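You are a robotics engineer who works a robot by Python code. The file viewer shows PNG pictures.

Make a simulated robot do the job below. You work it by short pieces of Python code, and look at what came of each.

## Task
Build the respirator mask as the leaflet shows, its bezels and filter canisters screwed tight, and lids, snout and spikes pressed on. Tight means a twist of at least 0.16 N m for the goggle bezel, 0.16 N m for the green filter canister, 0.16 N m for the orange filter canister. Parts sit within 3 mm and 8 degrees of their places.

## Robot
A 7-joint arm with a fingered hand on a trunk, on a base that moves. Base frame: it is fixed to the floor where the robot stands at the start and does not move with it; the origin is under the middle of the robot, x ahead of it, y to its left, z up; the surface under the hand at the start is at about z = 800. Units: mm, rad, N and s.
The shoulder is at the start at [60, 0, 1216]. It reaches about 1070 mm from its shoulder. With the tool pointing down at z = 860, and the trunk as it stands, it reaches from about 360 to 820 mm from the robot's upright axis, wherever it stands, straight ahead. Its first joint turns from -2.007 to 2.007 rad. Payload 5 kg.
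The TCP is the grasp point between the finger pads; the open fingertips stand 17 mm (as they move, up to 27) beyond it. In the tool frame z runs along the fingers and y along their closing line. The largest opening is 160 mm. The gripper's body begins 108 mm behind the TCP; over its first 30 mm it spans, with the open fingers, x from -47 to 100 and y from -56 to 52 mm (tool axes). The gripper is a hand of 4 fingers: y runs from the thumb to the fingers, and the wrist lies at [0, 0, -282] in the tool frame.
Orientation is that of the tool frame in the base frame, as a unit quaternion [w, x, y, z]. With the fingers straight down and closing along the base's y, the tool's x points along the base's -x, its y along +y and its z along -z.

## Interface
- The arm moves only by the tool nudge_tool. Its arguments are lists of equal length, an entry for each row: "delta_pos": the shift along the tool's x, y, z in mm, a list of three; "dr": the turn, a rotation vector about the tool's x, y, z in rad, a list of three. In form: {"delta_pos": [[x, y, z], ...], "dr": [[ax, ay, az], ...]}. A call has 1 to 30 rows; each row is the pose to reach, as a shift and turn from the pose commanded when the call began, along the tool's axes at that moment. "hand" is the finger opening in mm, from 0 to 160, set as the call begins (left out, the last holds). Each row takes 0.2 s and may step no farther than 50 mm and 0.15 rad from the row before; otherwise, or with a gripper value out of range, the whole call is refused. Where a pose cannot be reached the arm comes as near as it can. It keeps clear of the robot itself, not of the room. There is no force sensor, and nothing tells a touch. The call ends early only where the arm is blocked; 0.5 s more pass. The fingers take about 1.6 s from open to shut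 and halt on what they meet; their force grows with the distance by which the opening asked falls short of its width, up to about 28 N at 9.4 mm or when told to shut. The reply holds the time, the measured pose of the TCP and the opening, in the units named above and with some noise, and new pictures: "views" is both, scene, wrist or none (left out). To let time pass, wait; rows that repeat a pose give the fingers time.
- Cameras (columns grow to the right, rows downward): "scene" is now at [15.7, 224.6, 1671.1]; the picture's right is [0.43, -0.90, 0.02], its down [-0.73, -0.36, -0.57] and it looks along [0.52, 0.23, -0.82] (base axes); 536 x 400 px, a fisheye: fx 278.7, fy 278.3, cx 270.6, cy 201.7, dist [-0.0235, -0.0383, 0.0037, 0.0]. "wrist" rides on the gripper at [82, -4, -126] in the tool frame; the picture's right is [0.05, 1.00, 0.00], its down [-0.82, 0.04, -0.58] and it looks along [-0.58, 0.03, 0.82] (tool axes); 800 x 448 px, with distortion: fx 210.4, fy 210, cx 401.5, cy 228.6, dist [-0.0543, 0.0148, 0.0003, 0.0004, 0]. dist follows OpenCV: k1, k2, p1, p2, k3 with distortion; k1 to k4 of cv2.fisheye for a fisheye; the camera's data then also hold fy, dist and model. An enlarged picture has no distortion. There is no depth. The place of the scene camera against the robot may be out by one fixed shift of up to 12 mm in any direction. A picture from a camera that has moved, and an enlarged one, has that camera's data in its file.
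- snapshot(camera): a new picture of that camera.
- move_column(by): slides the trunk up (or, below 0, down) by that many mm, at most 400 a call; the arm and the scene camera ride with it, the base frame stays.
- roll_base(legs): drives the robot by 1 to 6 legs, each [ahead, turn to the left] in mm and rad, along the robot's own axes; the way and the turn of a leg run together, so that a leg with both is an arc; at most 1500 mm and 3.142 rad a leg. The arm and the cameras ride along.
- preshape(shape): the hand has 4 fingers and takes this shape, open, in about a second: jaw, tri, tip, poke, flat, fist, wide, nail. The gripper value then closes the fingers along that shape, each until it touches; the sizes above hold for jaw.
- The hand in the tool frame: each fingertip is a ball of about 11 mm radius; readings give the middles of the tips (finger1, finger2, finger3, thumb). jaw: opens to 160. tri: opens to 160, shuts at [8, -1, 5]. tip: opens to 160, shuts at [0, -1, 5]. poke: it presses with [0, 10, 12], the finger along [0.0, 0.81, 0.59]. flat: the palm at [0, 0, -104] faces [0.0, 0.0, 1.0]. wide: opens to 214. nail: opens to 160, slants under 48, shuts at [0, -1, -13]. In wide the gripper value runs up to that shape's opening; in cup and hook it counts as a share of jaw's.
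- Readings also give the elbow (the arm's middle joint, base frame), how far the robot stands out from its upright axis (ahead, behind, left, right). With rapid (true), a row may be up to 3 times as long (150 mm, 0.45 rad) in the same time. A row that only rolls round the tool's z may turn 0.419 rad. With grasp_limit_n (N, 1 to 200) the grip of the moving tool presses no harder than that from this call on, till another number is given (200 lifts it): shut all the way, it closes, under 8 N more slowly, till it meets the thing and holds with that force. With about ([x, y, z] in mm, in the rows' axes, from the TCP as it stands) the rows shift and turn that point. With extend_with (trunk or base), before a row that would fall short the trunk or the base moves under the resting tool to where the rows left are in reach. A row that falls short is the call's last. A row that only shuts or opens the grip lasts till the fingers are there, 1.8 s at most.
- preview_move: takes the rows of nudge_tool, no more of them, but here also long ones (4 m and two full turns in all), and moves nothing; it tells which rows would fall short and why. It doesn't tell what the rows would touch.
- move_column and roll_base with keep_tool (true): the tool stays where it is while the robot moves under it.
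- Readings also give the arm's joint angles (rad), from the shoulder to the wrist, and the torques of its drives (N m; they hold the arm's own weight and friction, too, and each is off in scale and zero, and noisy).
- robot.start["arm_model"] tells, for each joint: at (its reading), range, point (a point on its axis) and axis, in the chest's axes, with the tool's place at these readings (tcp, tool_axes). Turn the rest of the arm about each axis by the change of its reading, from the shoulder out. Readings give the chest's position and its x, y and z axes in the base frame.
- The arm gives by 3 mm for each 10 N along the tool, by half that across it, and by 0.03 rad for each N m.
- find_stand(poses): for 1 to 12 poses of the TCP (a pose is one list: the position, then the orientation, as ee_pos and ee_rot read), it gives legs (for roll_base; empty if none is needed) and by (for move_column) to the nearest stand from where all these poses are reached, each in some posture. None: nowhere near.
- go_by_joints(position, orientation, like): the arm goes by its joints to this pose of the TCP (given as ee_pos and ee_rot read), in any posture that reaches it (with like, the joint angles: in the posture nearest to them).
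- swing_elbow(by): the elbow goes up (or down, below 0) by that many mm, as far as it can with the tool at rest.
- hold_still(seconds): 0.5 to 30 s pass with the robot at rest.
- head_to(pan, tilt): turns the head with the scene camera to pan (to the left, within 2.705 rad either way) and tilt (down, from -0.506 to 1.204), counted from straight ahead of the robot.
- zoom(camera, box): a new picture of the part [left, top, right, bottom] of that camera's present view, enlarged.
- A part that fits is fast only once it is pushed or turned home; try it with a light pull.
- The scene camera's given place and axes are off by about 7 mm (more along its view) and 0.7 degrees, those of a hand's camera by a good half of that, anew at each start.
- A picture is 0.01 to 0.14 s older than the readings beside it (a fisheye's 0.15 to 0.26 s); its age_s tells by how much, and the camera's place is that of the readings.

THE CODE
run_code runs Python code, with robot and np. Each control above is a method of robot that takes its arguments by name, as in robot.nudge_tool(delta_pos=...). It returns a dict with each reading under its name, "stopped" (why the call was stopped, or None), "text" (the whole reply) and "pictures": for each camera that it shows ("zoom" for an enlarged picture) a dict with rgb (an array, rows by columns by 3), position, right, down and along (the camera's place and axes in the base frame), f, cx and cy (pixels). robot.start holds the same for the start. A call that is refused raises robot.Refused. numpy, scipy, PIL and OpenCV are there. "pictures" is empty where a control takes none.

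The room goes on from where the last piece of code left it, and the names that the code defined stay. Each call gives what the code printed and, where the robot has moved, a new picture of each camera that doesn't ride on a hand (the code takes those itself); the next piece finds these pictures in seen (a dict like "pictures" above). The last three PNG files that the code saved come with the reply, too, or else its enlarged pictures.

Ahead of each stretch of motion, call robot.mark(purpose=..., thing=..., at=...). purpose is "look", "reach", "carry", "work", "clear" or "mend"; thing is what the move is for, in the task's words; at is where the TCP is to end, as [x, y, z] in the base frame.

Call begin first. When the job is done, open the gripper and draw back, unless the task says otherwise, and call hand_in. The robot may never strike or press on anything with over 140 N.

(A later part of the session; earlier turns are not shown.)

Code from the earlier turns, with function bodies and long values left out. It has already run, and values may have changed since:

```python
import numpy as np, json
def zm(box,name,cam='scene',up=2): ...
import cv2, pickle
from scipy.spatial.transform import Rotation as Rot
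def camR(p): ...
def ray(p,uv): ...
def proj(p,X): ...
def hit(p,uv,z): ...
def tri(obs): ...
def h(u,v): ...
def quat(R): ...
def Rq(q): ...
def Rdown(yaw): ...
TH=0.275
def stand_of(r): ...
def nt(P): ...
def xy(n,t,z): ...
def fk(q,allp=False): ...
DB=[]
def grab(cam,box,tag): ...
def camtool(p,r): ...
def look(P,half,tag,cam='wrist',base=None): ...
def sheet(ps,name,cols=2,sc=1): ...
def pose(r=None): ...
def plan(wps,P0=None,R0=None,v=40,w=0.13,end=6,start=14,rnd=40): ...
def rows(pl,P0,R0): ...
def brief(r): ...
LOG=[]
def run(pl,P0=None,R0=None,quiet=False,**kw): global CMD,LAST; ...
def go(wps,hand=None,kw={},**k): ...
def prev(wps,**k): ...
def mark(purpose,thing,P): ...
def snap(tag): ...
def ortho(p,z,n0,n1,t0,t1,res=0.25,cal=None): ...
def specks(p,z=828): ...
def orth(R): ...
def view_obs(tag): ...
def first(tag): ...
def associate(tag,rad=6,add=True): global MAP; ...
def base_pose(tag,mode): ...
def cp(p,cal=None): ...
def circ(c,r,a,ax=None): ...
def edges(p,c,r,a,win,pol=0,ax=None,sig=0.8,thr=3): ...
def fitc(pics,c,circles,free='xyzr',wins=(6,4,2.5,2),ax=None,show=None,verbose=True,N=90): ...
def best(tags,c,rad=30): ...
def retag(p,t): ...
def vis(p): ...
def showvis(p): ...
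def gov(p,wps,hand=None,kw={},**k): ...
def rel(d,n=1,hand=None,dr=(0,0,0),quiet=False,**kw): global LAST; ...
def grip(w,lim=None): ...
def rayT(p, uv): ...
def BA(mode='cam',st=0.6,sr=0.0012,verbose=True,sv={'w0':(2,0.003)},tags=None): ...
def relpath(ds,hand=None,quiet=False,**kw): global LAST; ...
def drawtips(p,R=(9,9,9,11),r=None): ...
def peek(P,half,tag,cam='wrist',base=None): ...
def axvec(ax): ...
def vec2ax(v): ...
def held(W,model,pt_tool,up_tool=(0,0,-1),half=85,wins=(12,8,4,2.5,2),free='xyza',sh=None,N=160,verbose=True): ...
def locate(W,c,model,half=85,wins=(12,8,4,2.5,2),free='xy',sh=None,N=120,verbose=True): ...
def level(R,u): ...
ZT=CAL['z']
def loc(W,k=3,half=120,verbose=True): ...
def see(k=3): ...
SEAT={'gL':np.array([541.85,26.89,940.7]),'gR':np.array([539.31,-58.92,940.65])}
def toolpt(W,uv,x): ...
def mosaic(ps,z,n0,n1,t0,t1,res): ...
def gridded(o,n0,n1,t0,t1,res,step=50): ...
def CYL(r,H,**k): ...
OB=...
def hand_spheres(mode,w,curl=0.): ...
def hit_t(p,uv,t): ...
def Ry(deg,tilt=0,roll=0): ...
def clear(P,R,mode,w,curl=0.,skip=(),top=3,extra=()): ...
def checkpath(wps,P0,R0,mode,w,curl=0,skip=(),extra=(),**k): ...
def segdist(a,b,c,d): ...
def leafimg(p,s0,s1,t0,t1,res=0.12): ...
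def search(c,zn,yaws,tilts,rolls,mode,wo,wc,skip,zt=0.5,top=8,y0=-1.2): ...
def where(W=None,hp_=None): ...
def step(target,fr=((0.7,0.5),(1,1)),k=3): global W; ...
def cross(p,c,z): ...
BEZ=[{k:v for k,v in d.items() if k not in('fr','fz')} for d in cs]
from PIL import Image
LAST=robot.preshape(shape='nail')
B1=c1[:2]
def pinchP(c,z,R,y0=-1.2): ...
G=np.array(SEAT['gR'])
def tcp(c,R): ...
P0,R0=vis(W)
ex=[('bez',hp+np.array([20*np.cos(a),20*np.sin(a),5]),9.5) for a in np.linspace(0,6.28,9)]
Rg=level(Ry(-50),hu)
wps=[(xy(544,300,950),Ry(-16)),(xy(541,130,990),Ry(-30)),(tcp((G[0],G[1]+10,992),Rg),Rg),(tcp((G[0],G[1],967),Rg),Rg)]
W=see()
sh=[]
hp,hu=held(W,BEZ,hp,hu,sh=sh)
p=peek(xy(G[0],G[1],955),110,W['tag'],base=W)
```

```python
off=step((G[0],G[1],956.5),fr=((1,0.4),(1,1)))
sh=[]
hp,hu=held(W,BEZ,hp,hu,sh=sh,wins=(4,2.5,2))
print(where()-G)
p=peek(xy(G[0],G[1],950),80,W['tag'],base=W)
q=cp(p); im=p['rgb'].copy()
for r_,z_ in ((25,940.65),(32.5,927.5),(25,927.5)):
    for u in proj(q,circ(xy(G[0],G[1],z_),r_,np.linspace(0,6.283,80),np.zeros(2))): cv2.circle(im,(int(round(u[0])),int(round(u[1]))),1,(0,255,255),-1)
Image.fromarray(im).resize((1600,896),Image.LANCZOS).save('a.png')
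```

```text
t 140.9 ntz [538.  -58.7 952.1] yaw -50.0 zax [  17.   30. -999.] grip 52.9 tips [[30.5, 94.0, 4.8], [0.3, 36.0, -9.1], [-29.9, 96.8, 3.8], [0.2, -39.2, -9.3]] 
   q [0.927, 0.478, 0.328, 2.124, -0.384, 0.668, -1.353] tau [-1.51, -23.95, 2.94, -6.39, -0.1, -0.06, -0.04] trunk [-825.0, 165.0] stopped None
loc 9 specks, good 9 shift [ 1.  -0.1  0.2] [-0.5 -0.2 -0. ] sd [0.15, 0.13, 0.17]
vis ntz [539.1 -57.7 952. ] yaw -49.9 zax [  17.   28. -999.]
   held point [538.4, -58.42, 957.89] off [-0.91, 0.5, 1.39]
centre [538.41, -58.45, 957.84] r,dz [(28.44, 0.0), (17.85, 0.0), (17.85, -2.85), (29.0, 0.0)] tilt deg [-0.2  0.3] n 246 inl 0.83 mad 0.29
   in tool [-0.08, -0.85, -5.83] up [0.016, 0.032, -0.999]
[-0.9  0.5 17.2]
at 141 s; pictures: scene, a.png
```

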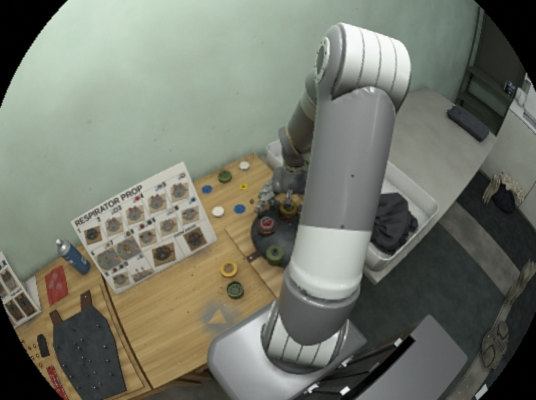

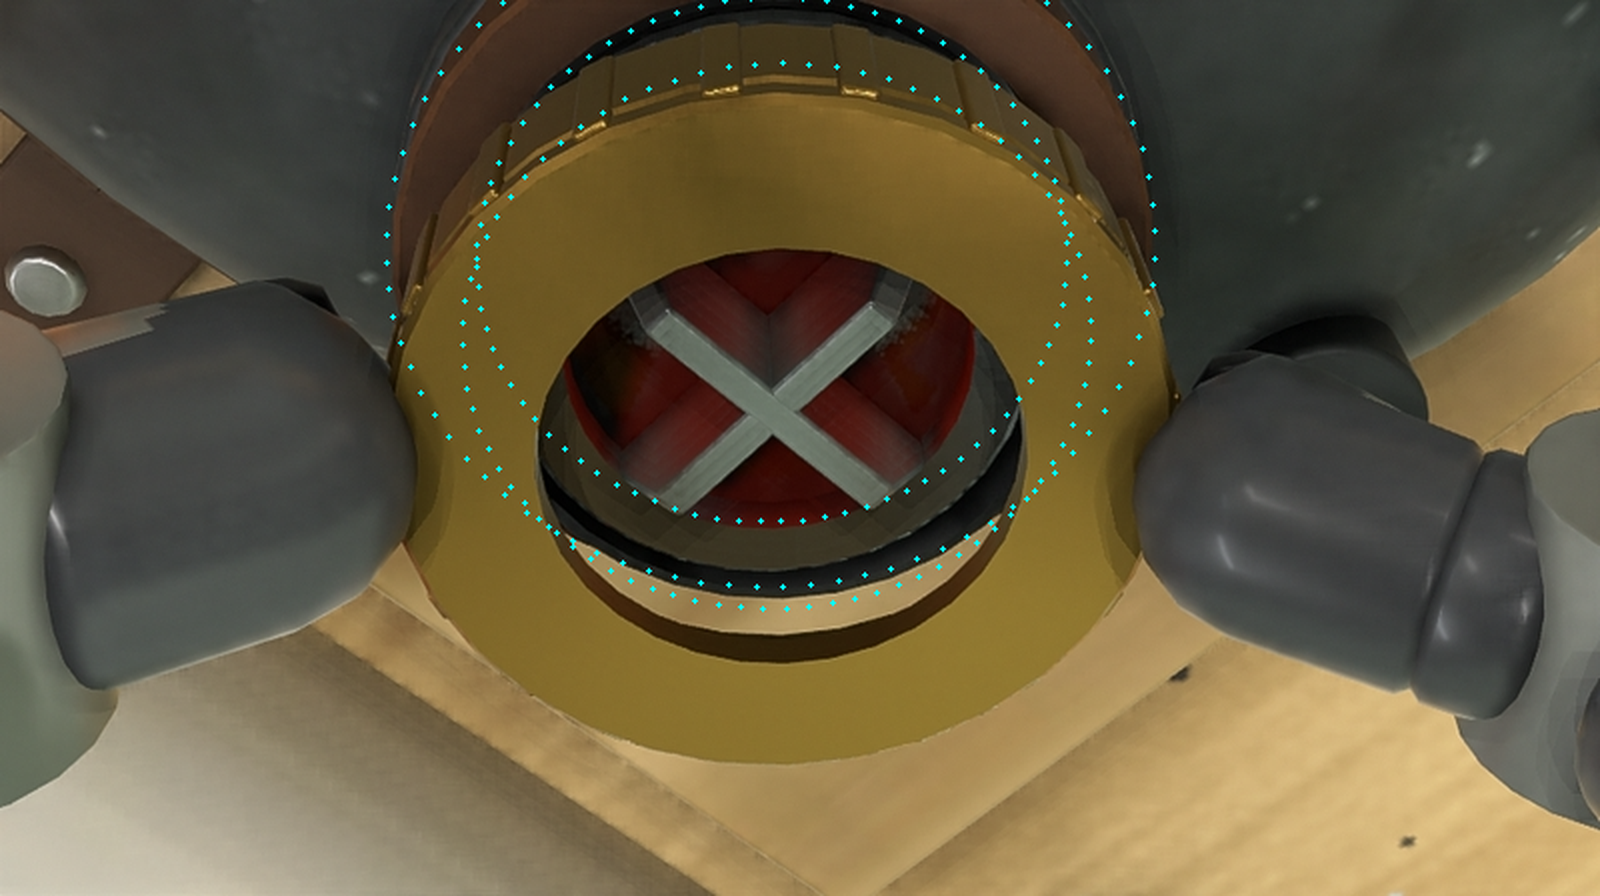

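```python
relpath([(0.8,-0.3,z) for z in (-2.5,-5.5,-8.5,-11)])
W=see()
def hshow(model,half=80,wins=(6,4,2.5,2),tgt=None):
    global hp,hu
    sh=[]
    hp,hu=held(W,model,hp,hu,sh=sh,wins=wins)
    if tgt is not None: print('off',where()-tgt)
    p=peek(xy(*where()),half,W['tag'],base=W)
    Image.fromarray(p['rgb']).resize((1600,896),Image.LANCZOS).save('a.png')
hshow(BEZ,tgt=G)
```

```text
t 142.0 ntz [539.2 -59.1 943.7] yaw -50.0 zax [  18.   29. -999.] grip 52.6 tips [[30.5, 94.0, 4.8], [0.3, 36.0, -9.1], [-29.9, 96.8, 3.8], [0.2, -39.2, -9.3]] 
   q [0.916, 0.499, 0.319, 2.122, -0.389, 0.644, -1.337] tau [-1.76, -21.99, 2.84, -5.29, -0.09, -0.16, 0.0] trunk [-825.0, 165.0] stopped None
loc 7 specks, good 7 shift [0.  0.1 0.2] [ 0.5 -1.7  0.3] sd [0.17, 0.15, 0.17]
vis ntz [540.  -58.  942.8] yaw -49.9 zax [  17.   28. -999.]
centre [539.32, -58.83, 950.41] r,dz [(28.44, 0.0), (17.85, 0.0), (17.85, -2.85), (29.0, 0.0)] tilt deg [ 0.2 -0. ] n 260 inl 0.90 mad 0.27
   in tool [-0.13, -0.84, -7.62] up [0.007, 0.034, -0.999]
off [0.  0.1 9.8]
at 142 s; pictures: scene, a.png
```

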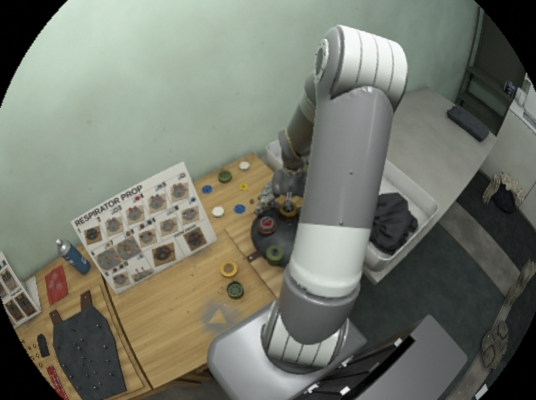

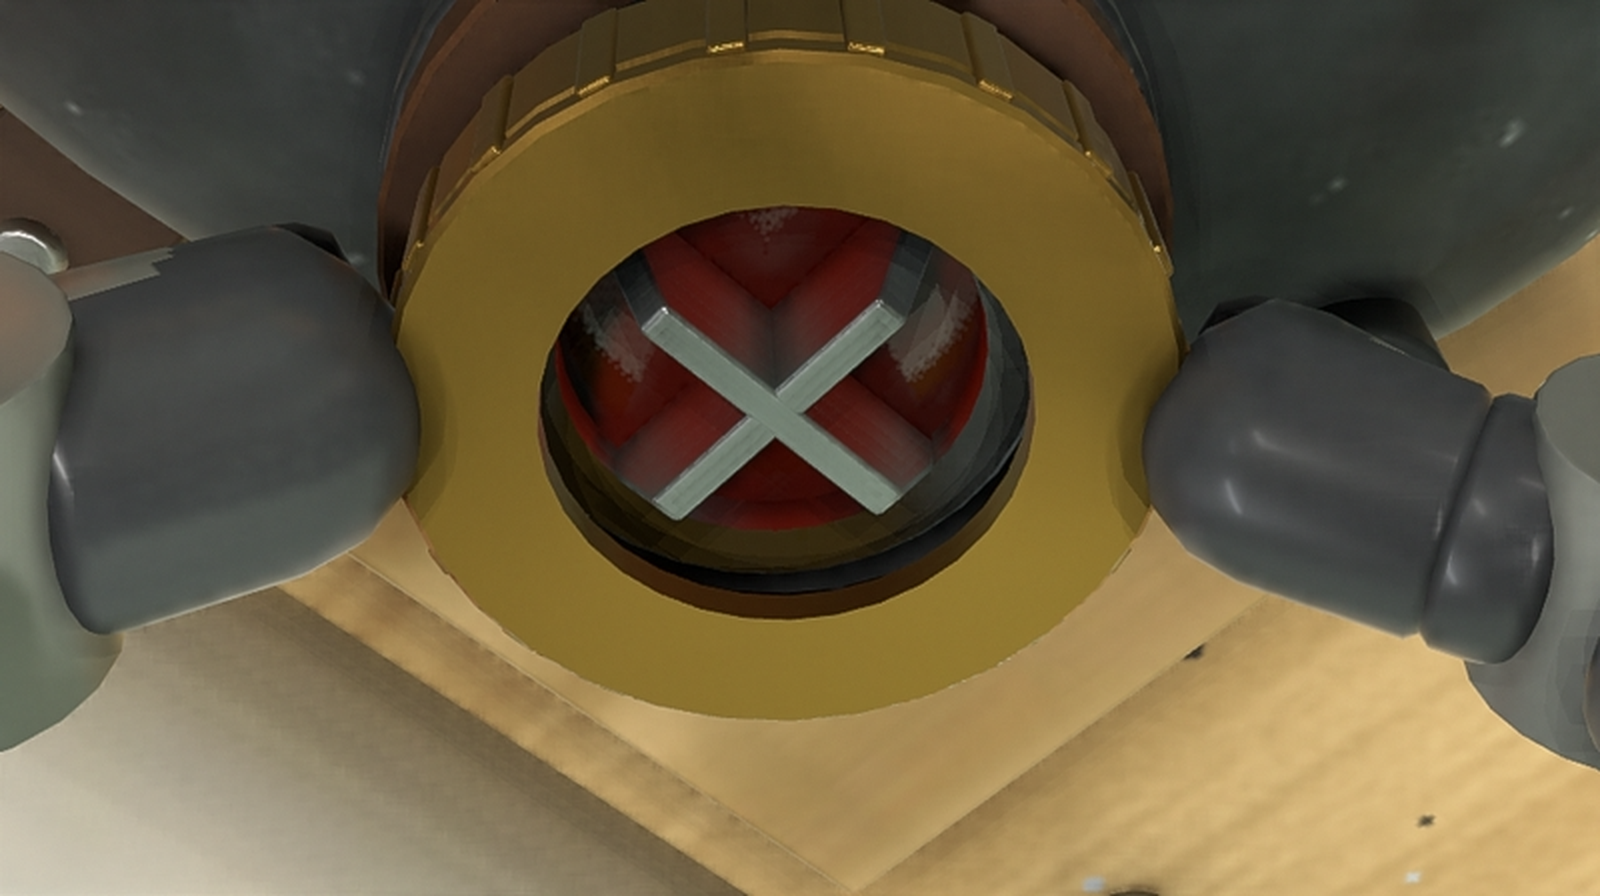

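```python
print(len(DB), sorted(set(p['tag'] for p in DB)))
import collections
def allbest(c,r,n=6):
    out=[]
    for p in DB:
        if p.get('cam')!='wrist': continue
        q=cp(p); U=proj(q,circ(xy(*c),r,np.linspace(0,6.28,16),np.zeros(2))); H,Wd=q['rgb'].shape[:2]
        if (U>2).all() and (U[:,0]<Wd-2).all() and (U[:,1]<H-2).all() and (xy(*c)-q['position'])@q['along']>0:
            out.append((np.ptp(U,axis=0).max(),p['tag'],q))
    out.sort(key=lambda x:-x[0]); seen_=set(); o=[]
    for s,t,q in out:
        if t not in seen_: seen_.add(t); o.append((s,t,q))
    return o[:n]
def crop(q,c,r,size=400):
    U=proj(q,circ(xy(*c),r,np.linspace(0,6.28,16),np.zeros(2))); m=(U.min(0)+U.max(0))/2; s=np.ptp(U,axis=0).max()*1.15; sc=size/s; lo=m-s/2
    return cv2.warpAffine(q['rgb'],np.array([[sc,0,-lo[0]*sc],[0,sc,-lo[1]*sc]]),(size,size),flags=cv2.INTER_CUBIC)
o=allbest((414.5,-12.4,920),26,12)
print([(round(s),t,nt(q['position']).round().tolist()) for s,t,q in o])
sheet([crop(q,(414.5,-12.4,920),32) for s,t,q in o],'a.png',4,1)
```

```text
82 ['s0', 's2', 'w0', 'w1', 'w13', 'w16', 'w19', 'w2', 'w21', 'w22', 'w3', 'w35', 'w4', 'w40', 'w46', 'w5', 'w6']
[(351, 'w19', [529.0, 29.0, 1086.0]), (131, 'w0', [345.0, -317.0, 1292.0])]
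at 142 s; pictures: a.png
```

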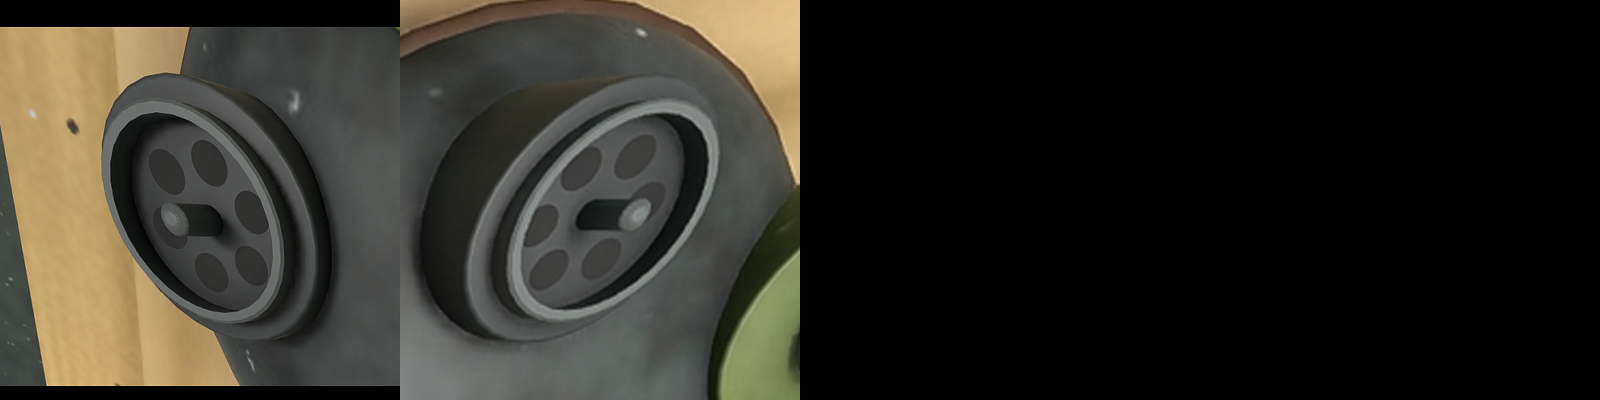

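```python
SN=np.array([414.5,-12.4,922.])
print(proj(W,xy(*SN)))
look(xy(*SN),70,W['tag'],base=W)
look(xy(447.7,-88,918),70,W['tag'],base=W)
look(xy(604,-16,905),70,W['tag'],base=W)
o=allbest(SN,21,12); print([(round(s),t) for s,t,q in o])
qs=[q for s,t,q in o]
def overlay(q,c,circs,r,size=520):
    U=proj(q,circ(xy(*c),r,np.linspace(0,6.28,16),np.zeros(2))); m=(U.min(0)+U.max(0))/2; s=np.ptp(U,axis=0).max()*1.15; sc=size/s; lo=m-s/2
    im=cv2.warpAffine(q['rgb'],np.array([[sc,0,-lo[0]*sc],[0,sc,-lo[1]*sc]]),(size,size),flags=cv2.INTER_CUBIC)
    for rr,z in circs:
        for u in proj(q,circ(xy(c[0],c[1],z),rr,np.linspace(0,6.283,max(12,int(rr*2.5))),np.zeros(2))): cv2.circle(im,tuple(int(round(v)) for v in (u-lo)*sc),1,(0,255,255),-1)
    return im
sheet([overlay(q,SN,[(19,922),(21,922),(25,916),(1.5,930)],32) for q in qs],'a.png',3,1)
```

```text
[[277.   -7.3]]
[(286, 'w19'), (106, 'w0')]
at 142 s; pictures: a.png
```

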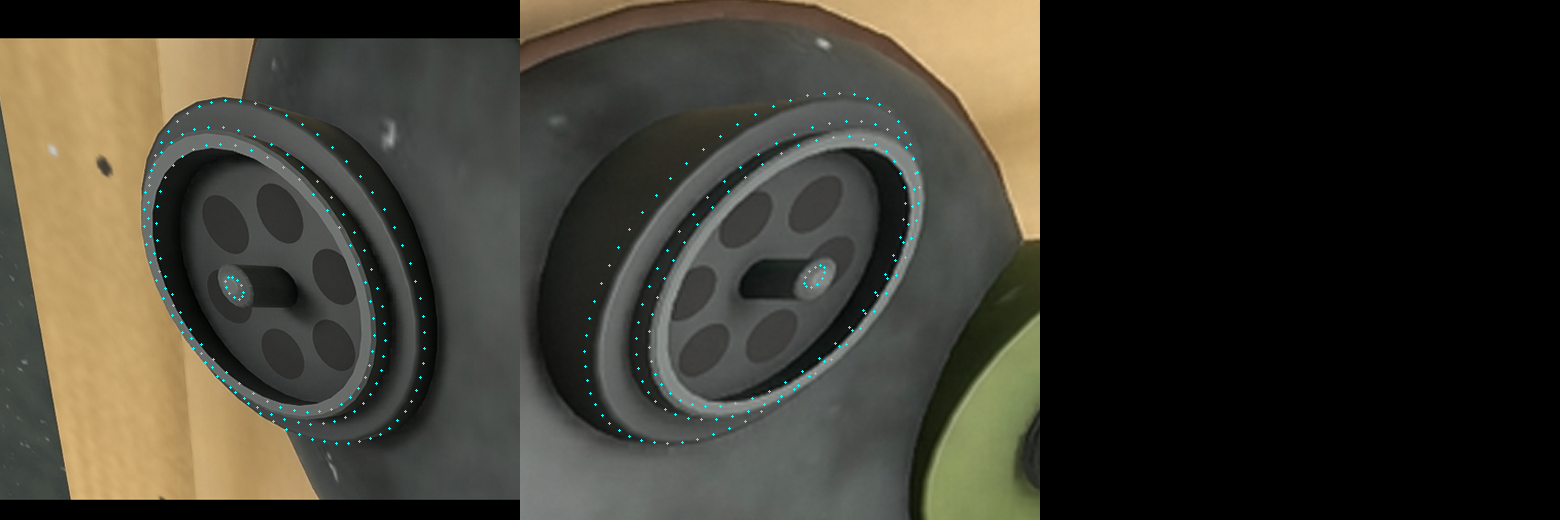

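```python
sh=[]
cS,csS,_=fitc(qs,(414.5,-12.4,923.5),[dict(r=18.6,dz=0,pol=0),dict(r=20.4,dz=0,arc='near',w=90)],free='xyzr',wins=(4,3,2),show=sh)
sheet(sh+[overlay(q,cS,[(csS[0]['r'],cS[2]),(csS[1]['r'],cS[2]),(24.5,cS[2]-6),(1.5,930),(2.8,cS[2]-6)],32) for q in qs],'a.png',4,0.8)
```

```text
centre [414.7, -12.04, 924.31] r,dz [(17.91, 0.0), (20.47, 0.0)]  n 263 inl 0.87 mad 0.29
at 142 s; pictures: a.png
```

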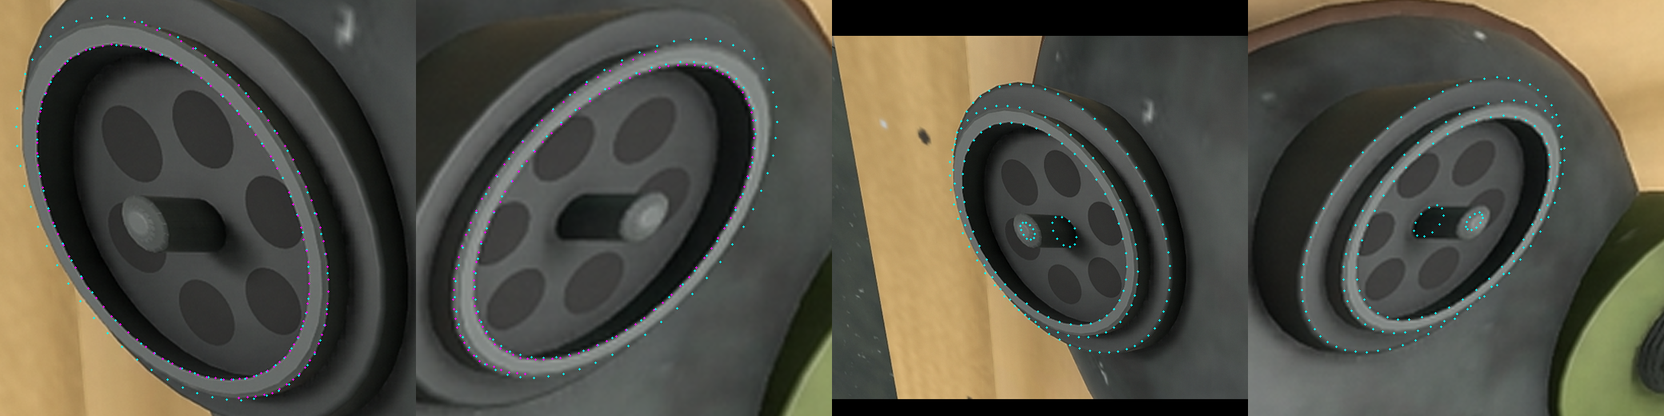

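```python
SEAT['sn']=np.array([414.7,-12.05,924.3])
OB['sseat']=[414.7,-12.05,20.5,924.3]; OB['spin']=[414.7,-12.05,3,930]; OB['sboss']=[414.7,-12.05,24.5,918.3]
GL=np.array(SEAT['gL'])
OB['gL']=[GL[0],GL[1],25.7,940.7]; OB['gLx']=[GL[0],GL[1],13.5,947.7]; OB['gLy']=[GL[0],GL[1],16,944.5]
def Rz(d): return Rot.from_euler('z',np.radians(d)).as_matrix()
def turnplan(C,ang,dz,P0,R0,dxy=(0,0),w=8.2,tilt=None):
    """turn about the upright axis through C (base xyz) by ang degrees (negative = clockwise), sinking dz; eased"""
    A=abs(ang)
    for N in range(1,200):
        st=np.array([min(w,3.5*(i+1),3.5*1.6**(N-1-i)) for i in range(N)])
        if st.sum()>=A: break
    ss=np.cumsum(st)/st.sum(); out=[]
    for i,s in enumerate(ss):
        f=min(1,(i+1)/min(N,4)); Rr=Rz(ang*s)
        if tilt is not None: Rr=Rr@Rot.from_rotvec(tilt*f).as_matrix()
        out.append((C+Rr@(P0-C)+xy(dxy[0]*f,dxy[1]*f,-dz*s),Rr@R0))
    return out
P0,R0=vis(W); C=xy(*where())
pl=turnplan(C,-265,4,P0,R0)
for i,(P,R) in enumerate(pl):
    if i%2==0: print(round(np.degrees(np.arctan2(-R[0,1],R[1,1])-TH)),clear(P,R,'nail',52,1,skip=('gR','gRb'),top=2))
pp=[pl[int(i)] for i in np.linspace(0,len(pl)-1,30)]
print(robot.preview_move(**rows(pp,P0,R0))['text'])
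print(LAST['text'])
```

```text
-53 [('spare/gLb', 17.7), ('spare/gL', 18.7)]
-69 [('spare/pLp', 21.4), ('thumbnail/dome', 22.6)]
-85 [('thumbnail/dome', 19.9), ('thumb/dome', 23.9)]
-101 [('thumbnail/dome', 17.6), ('thumb/dome', 21.5)]
-118 [('thumbnail/dome', 15.8), ('thumb/dome', 19.8)]
-134 [('thumbnail/dome', 14.8), ('thumb/dome', 18.7)]
-150 [('thumb/gL', 14.2), ('thumbnail/dome', 14.5)]
-167 [('thumb/gL', 6.2), ('thumb/gLy', 8.7)]
-183 [('thumb/gL', 4.2), ('thumb/gLx', 4.3)]
161 [('thumb/gL', 6.5), ('thumb/gLy', 9.8)]
144 [('spare/oboss', 15.3), ('thumb/gL', 15.5)]
128 [('spare/onip', 6.4), ('sparenail/onip', 11.8)]
111 [('spare/onip', 10.3), ('spare/oboss', 13.7)]
95 [('spare/onip', 6.6), ('spare/sseat', 10.7)]
79 [('sparenail/sseat', 7.4), ('spare/onip', 8.6)]
62 [('sparenail/sseat', 9.5), ('spare/dome', 11.5)]
49 [('sparenail/sseat', 7.1), ('spare/sseat', 7.9)]
would fall short: row 21, 22, 23, 24, 25 (row 21: joint 7 at its end (1 is at the shoulder); short by 0.0 mm and 0.838 rad; another posture of the arm reaches the last pose; with extend_with the robot looks for a place from which the rows are in reach)
fingertips at the last pose, as now bent (base frame): [[436.0, 109.0, 936.0], [502.0, 107.0, 948.0], [463.0, 163.0, 936.0], [567.0, 70.0, 945.0]]
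t: 142.0
ee_pos: [535.0, 89.5, 943.7]
ee_rot: [0.0, 0.294, 0.956, 0.017]
grip_width: 52.6
shape: nail
fingertips: [[30.5, 94.0, 4.8], [0.3, 36.0, -9.1], [-29.9, 96.8, 3.8], [0.2, -39.2, -9.3]]
joint angles: [0.916, 0.499, 0.319, 2.122, -0.389, 0.644, -1.337]
joint torques: [-1.76, -21.99, 2.84, -5.29, -0.09, -0.16, 0.0]
elbow: [294.9, 128.2, 1535.9]
joints allow a turn about the tool's z of: [6.283, -2.094]
trunk travel left (down, up): [-825.0, 165.0]
robot x, y, heading: [56.2, 240.1, 0.25]
stands out: [536.0, 302.0, 345.0, 345.0]
chest position: [56.8, 237.6, 1216.1]
chest axes: [[0.9699, 0.2436, 0.0002], [-0.2436, 0.9699, -0.0001], [-0.0002, 0.0, 1.0]]
head pan, tilt: [-0.6, 0.902]
at 142 s; pictures: scene
```

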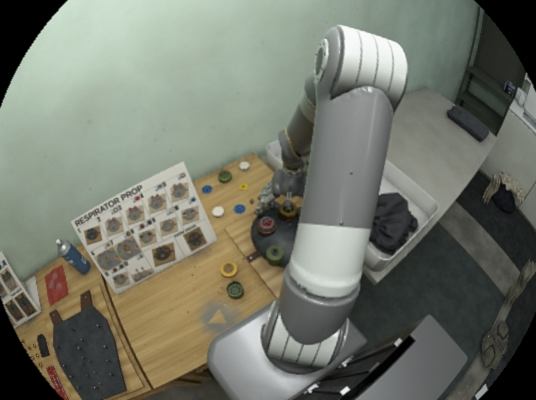

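```python
mark('work','goggle bezel',pl[-1][0])
pl=turnplan(C,-100,1.0,P0,R0)
run(pl,P0,R0)
W=see()
hshow(BEZ,tgt=G)
```

```text
t 145.1 ntz [539.6 -60.2 942.3] yaw -150.1 zax [   21.   -22. -1000.] grip 52.5 tips [[30.5, 94.0, 4.8], [0.3, 36.0, -9.1], [-29.9, 96.8, 3.8], [0.2, -39.2, -9.3]] 
   q [0.508, 0.469, -0.122, 2.15, -0.038, 0.576, 0.161] tau [-1.28, -21.97, 0.14, -5.78, -0.04, -0.25, -0.02] trunk [-825.0, 165.0] stopped None
loc 14 specks, good 14 shift [-1.5  0.1 -0.2] [-1.4  0.1  0.9] sd [0.09, 0.07, 0.03]
vis ntz [540.  -59.6 941.9] yaw -149.9 zax [   23.   -20. -1000.]
centre [539.31, -58.88, 949.71] r,dz [(28.44, 0.0), (17.85, 0.0), (17.85, -2.85), (29.0, 0.0)] tilt deg [-0.1 -0.1] n 259 inl 0.92 mad 0.19
   in tool [-0.21, -0.74, -7.87] up [0.007, 0.029, -1.0]
off [0.  0.  9.1]
at 145 s; pictures: scene, a.png
```

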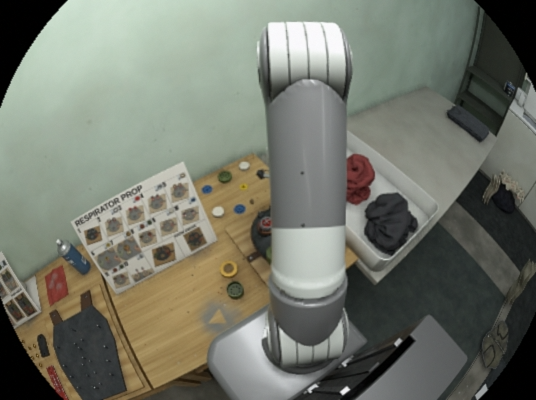

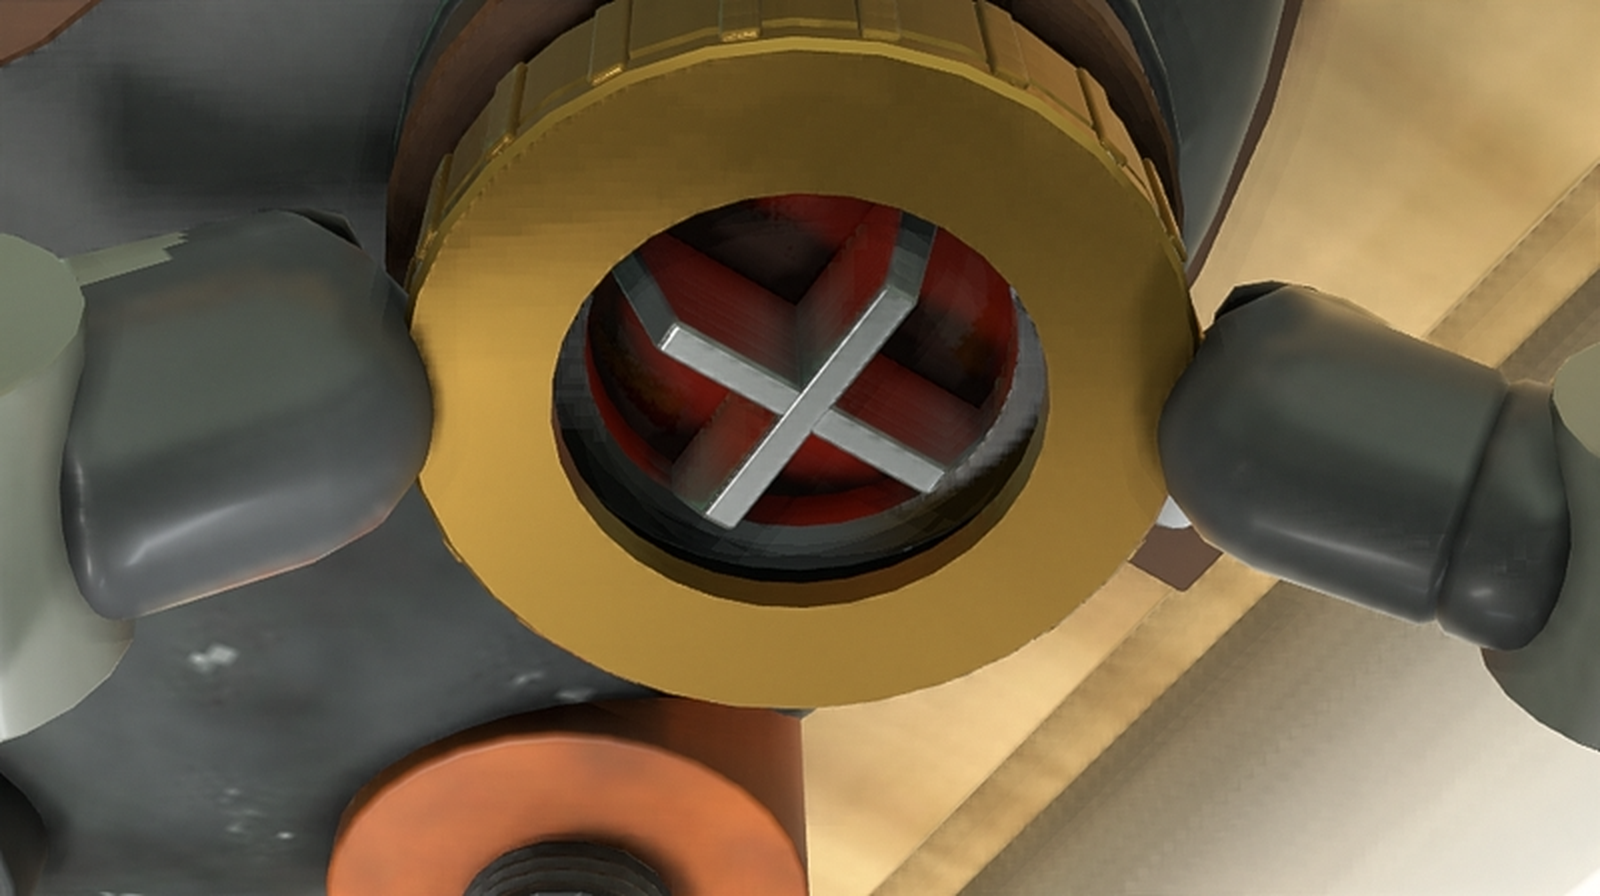

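```python
P0,R0=vis(W); C=xy(*where())
pl=turnplan(C,-165,1.3,P0,R0)
print(robot.preview_move(**rows(pl,P0,R0))['text'])
run(pl,P0,R0)
W=see()
hshow(BEZ,tgt=G)
print(LAST['text'])
```

```text
every row is in reach
fingertips at the last pose, as now bent (base frame): [[436.0, 109.0, 937.0], [502.0, 107.0, 949.0], [463.0, 163.0, 938.0], [567.0, 70.0, 947.0]]
t 149.8 ntz [536.7 -58.1 940.2] yaw 45.0 zax [  -24.    12. -1000.] grip 52.5 tips [[30.5, 94.0, 4.8], [0.3, 36.0, -9.1], [-29.9, 96.8, 3.8], [0.2, -39.2, -9.3]] 
   q [-0.129, 0.703, -0.888, 2.103, 0.576, 0.881, 2.377] tau [-1.17, -21.3, -5.78, -5.21, -0.11, -0.01, 0.01] trunk [-825.0, 165.0] stopped None
loc 19 specks, good 19 shift [0.3 1.3 0.1] [-1.8  0.3  1.9] sd [0.12, 0.14, 0.19]
vis ntz [538.  -58.4 940.5] yaw 45.2 zax [  -25.    10. -1000.]
centre [539.04, -58.79, 948.97] r,dz [(28.44, 0.0), (17.85, 0.0), (17.85, -2.85), (29.0, 0.0)] tilt deg [-0.   0.2] n 256 inl 0.89 mad 0.25
   in tool [-0.37, -0.84, -8.48] up [0.008, 0.028, -1.0]
off [-0.3  0.1  8.3]
t: 149.8
ee_pos: [532.3, 89.8, 940.2]
ee_rot: [-0.01, -0.506, 0.863, 0.009]
grip_width: 52.5
shape: nail
fingertips: [[30.5, 94.0, 4.8], [0.3, 36.0, -9.1], [-29.9, 96.8, 3.8], [0.2, -39.2, -9.3]]
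joint angles: [-0.129, 0.703, -0.888, 2.103, 0.576, 0.881, 2.377]
joint torques: [-1.17, -21.3, -5.78, -5.21, -0.11, -0.01, 0.01]
elbow: [379.0, 322.0, 1495.4]
joints allow a turn about the tool's z of: [1.745, -6.283]
trunk travel left (down, up): [-825.0, 165.0]
robot x, y, heading: [56.3, 240.1, 0.25]
stands out: [507.0, 302.0, 345.0, 350.0]
chest position: [56.9, 237.7, 1216.0]
chest axes: [[0.9698, 0.2437, 0.0001], [-0.2437, 0.9698, -0.0002], [-0.0001, 0.0002, 1.0]]
head pan, tilt: [-0.6, 0.902]
at 150 s; pictures: scene, a.png
```

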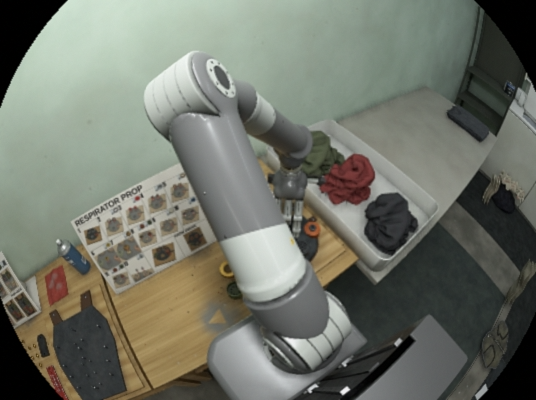

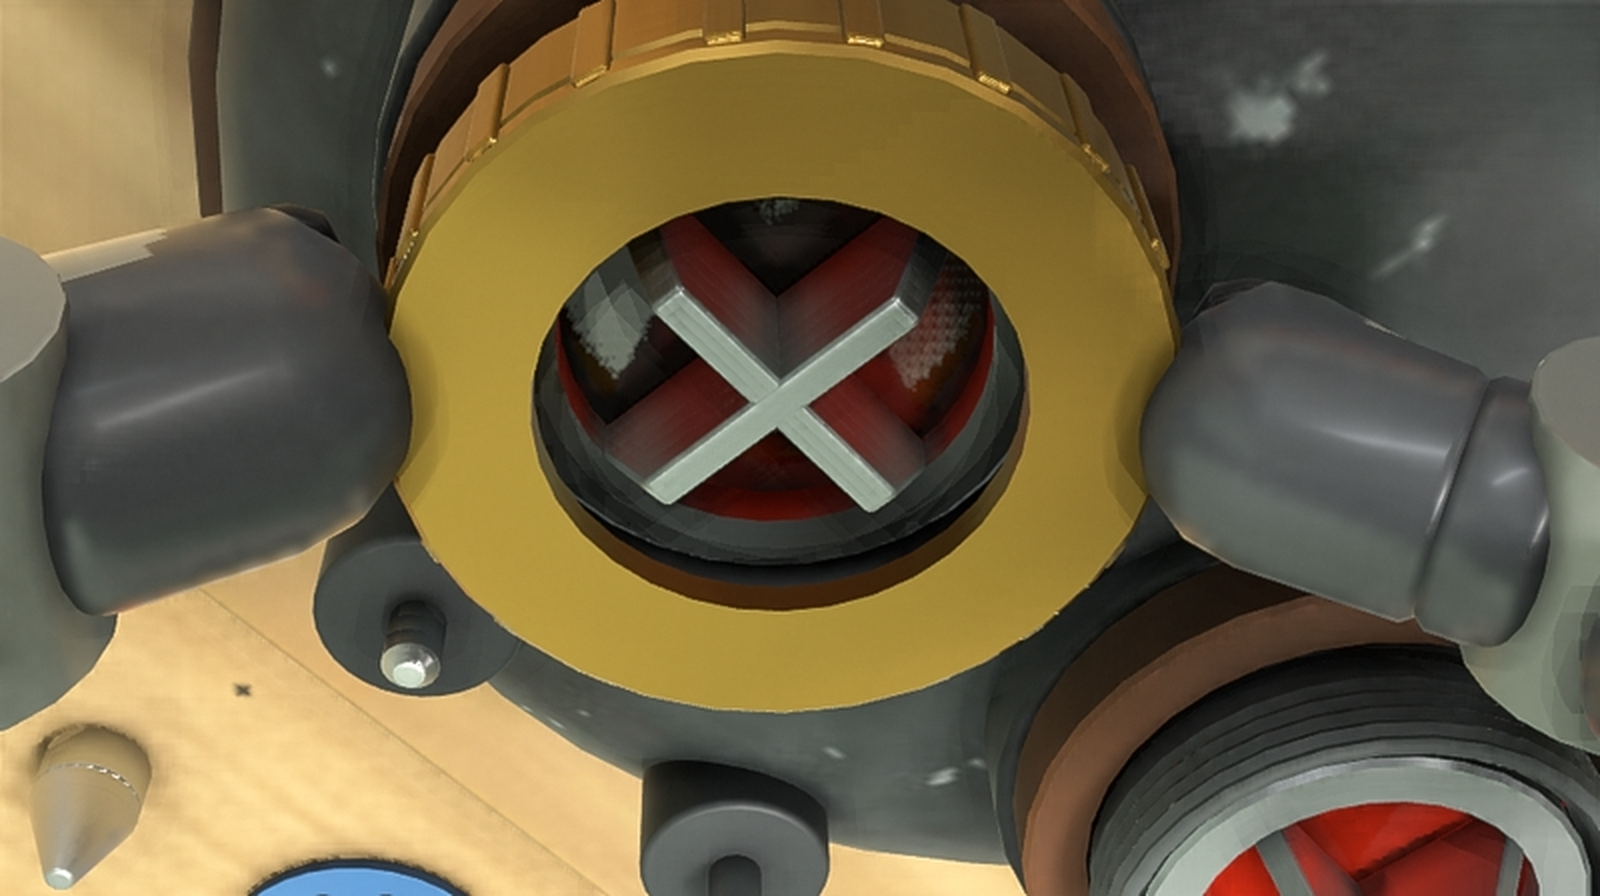

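```python
look(xy(604,-16,905),70,W['tag'],base=W)
ztop=where()[2]
def rollback(deg,down=0,hand=None,wmax=22.):
    """pure roll of the tool (deg>0 = anticlockwise from above), then sink along the tool"""
    global LAST
    A=abs(deg)
    for N in range(1,40):
        st=np.array([min(wmax,9*(i+1),6*1.8**(N-1-i)) for i in range(N)])
        if st.sum()>=A: break
    th=-np.radians(deg)*np.cumsum(st)/st.sum()
    dp=[[0,0,0.]]*N; dr=[[0,0,float(t)] for t in th]
    if down:
        for f in (0.4,0.8,1): dp.append([0,0,float(down*f)]); dr.append(dr[-1])
    kw={} if hand is None else dict(hand=float(hand))
    r=robot.nudge_tool(delta_pos=dp,dr=dr,**kw); LAST=r; LOG.append(r)
    if r['stopped']: print(r['text'])
    brief(r); return r
P0,R0=vis(W)
Pn=pinchP(G,ztop-8+14,Ry(-50),-0.8)
mark('reach','goggle bezel',pinchP(G,ztop-8,Ry(-50),-0.8))
Rv=Ry(45.2)
pl=[(P0,R0),(P0+[0,0,1.5],R0),(P0+0.4*(Pn-P0),R0),(P0+0.8*(Pn-P0),Rv),(Pn,Rv)]
run(pl,P0,R0,hand=64.,grasp_limit_n=200)
rollback(264.8,down=7)
W=see()
c=locate(W,(G[0],G[1],ztop),BEZ,half=80,free='xyz',wins=(4,2.5,2))
P,R=vis(W); print(R.T@(xy(*c)-P))
p=peek(xy(*c),110,W['tag'],base=W)
Image.fromarray(p['rgb']).resize((1600,896),Image.LANCZOS).save('a.png')
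```

```text
t 152.0 ntz [538.9 -59.8 952.8] yaw 44.9 zax [   -1.     4. -1000.] grip 63.2 tips [[30.1, 121.9, -13.5], [-0.1, 42.3, -0.9], [-29.5, 121.8, -12.8], [0.1, -44.9, -2.1]] 
   q [-0.147, 0.667, -0.909, 2.121, 0.571, 0.874, 2.377] tau [-1.33, -21.71, -5.58, -5.75, -0.27, 0.14, -0.05] trunk [-825.0, 165.0] stopped None
t 156.0 ntz [538.4 -57.7 945.3] yaw -50.6 zax [   -5.     3. -1000.] grip 63.2 tips [[30.1, 121.9, -13.5], [-0.1, 42.3, -0.9], [-30.7, 122.3, -11.3], [0.1, -44.9, -2.1]] 
   q [0.806, 0.483, 0.22, 2.122, -0.361, 0.649, -1.332] tau [-1.05, -24.69, 2.63, -6.47, -0.1, 0.08, -0.12] trunk [-825.0, 165.0] stopped None
loc 12 specks, good 12 shift [ 0.4 -0.8 -0.1] [-2.3  0.3  1.2] sd [0.2, 0.32, 0.3]
vis ntz [540.3 -56.8 944.9] yaw -50.3 zax [   -5.     2. -1000.]
centre [539.38, -58.83, 948.53] r,dz [(28.44, 0.0), (17.85, 0.0), (17.85, -2.85), (29.0, 0.0)]  n 193 inl 0.88 mad 0.22
[-0.9 -2.  -3.6]
at 156 s; pictures: scene, a.png
```

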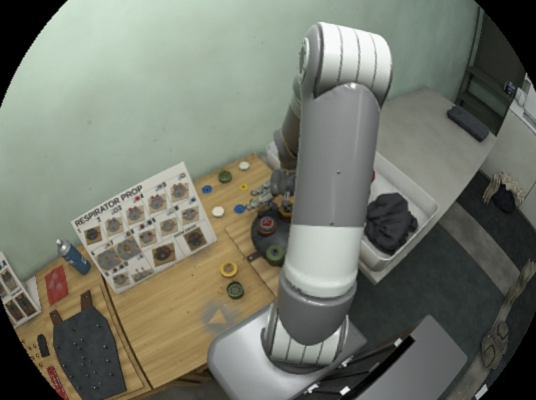

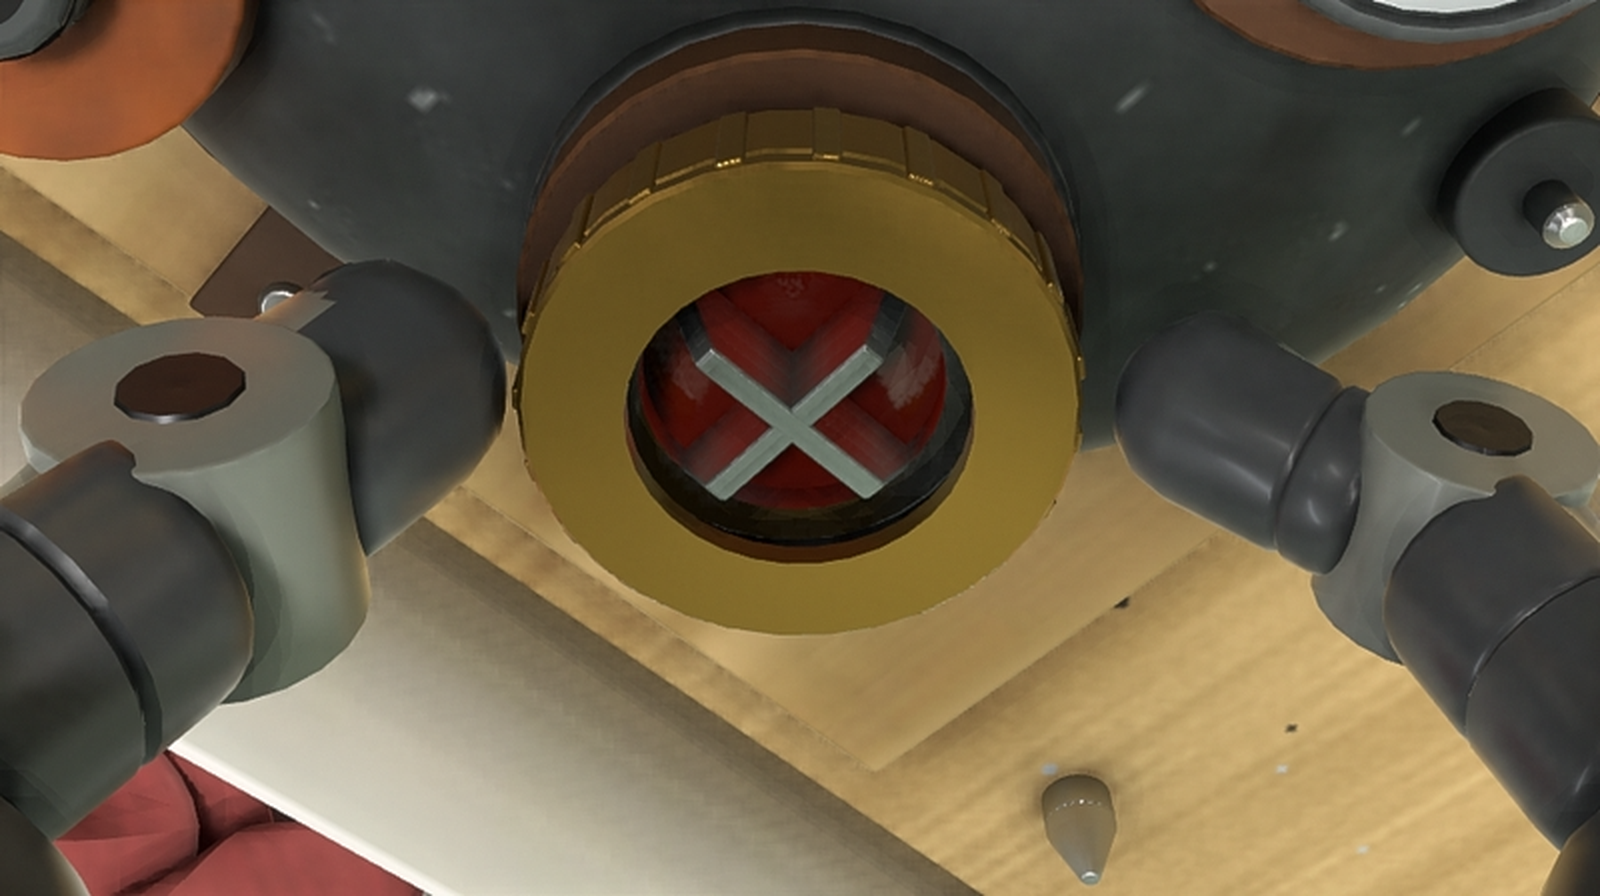

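```python
T=xy(*c)-R@np.array([0,-1.0,-7.6]); d=nt(T-P)
relpath([d*0.6,d])
grip(0,8)
W=see()
hp=np.array([0,-1.,-7.6]); hu=np.array([0,0,-1.])
hshow(BEZ,tgt=G)
P0,R0=vis(W); C=xy(*where())
pl=turnplan(C,-95,0.8,P0,R0)
mark('work','goggle bezel',pl[-1][0])
run(pl,P0,R0)
W=see()
im0=np.array(Image.open('a.png'))
hshow(BEZ,tgt=G)
sheet([im0,np.array(Image.open('a.png'))],'a.png',1,0.7)
```

```text
t 156.8 ntz [540.  -59.4 941.7] yaw -50.6 zax [   -5.     3. -1000.] grip 63.2 tips [[30.1, 121.9, -13.5], [-0.1, 42.3, -0.9], [-30.7, 122.3, -11.3], [0.1, -44.9, -2.1]] 
   q [0.808, 0.492, 0.218, 2.117, -0.361, 0.644, -1.332] tau [-1.39, -24.84, 2.4, -5.94, -0.11, -0.03, -0.03] trunk [-825.0, 165.0] stopped None
t 158.1 ntz [539.9 -59.5 941.3] yaw -50.3 zax [   -6.     2. -1000.] grip 55.1 tips [[29.2, 107.7, -1.9], [-0.2, 36.3, -8.3], [-30.0, 111.1, -4.0], [-0.2, -40.2, -6.0]] 
   q [0.805, 0.492, 0.216, 2.117, -0.365, 0.644, -1.33] tau [-0.53, -24.98, 2.28, -6.43, -0.05, 0.05, -0.06] trunk [-825.0, 165.0] stopped None
loc 14 specks, good 14 shift [-0.6 -0.8 -0.6] [-0.1  0.9 -0.9] sd [0.14, 0.2, 0.19]
vis ntz [540.7 -58.7 941.6] yaw -50.3 zax [   -8.     0. -1000.]
centre [539.37, -58.78, 948.66] r,dz [(28.44, 0.0), (17.85, 0.0), (17.85, -2.85), (29.0, 0.0)] tilt deg [0.1 0. ] n 256 inl 0.91 mad 0.21
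   in tool [0.79, -1.14, -7.0] up [0.004, -0.004, -1.0]
off [0.1 0.1 8. ]
t 161.2 ntz [537.7 -61.5 942.4] yaw -145.2 zax [    5.     9. -1000.] grip 53.8 tips [[29.7, 94.6, 5.1], [-0.2, 36.3, -8.3], [-29.7, 95.0, 4.1], [0.1, -39.7, -7.7]] 
   q [0.469, 0.49, -0.18, 2.121, 0.016, 0.632, -0.01] tau [-1.23, -26.33, -0.66, -8.48, -0.04, -0.6, -0.08] trunk [-825.0, 165.0] stopped None
loc 10 specks, good 10 shift [-0.8  0.4 -0.1] [-0.5  0.8  3. ] sd [0.17, 0.22, 0.04]
vis ntz [538.9 -61.4 941. ] yaw -144.9 zax [    4.     8. -1000.]
centre [539.3, -58.92, 948.3] r,dz [(28.44, 0.0), (17.85, 0.0), (17.85, -2.85), (29.0, 0.0)] tilt deg [-0.1 -0.1] n 250 inl 0.90 mad 0.22
   in tool [1.79, -1.88, -7.26] up [0.005, -0.004, -1.0]
off [-0.   0.   7.7]
at 161 s; pictures: scene, a.png
```

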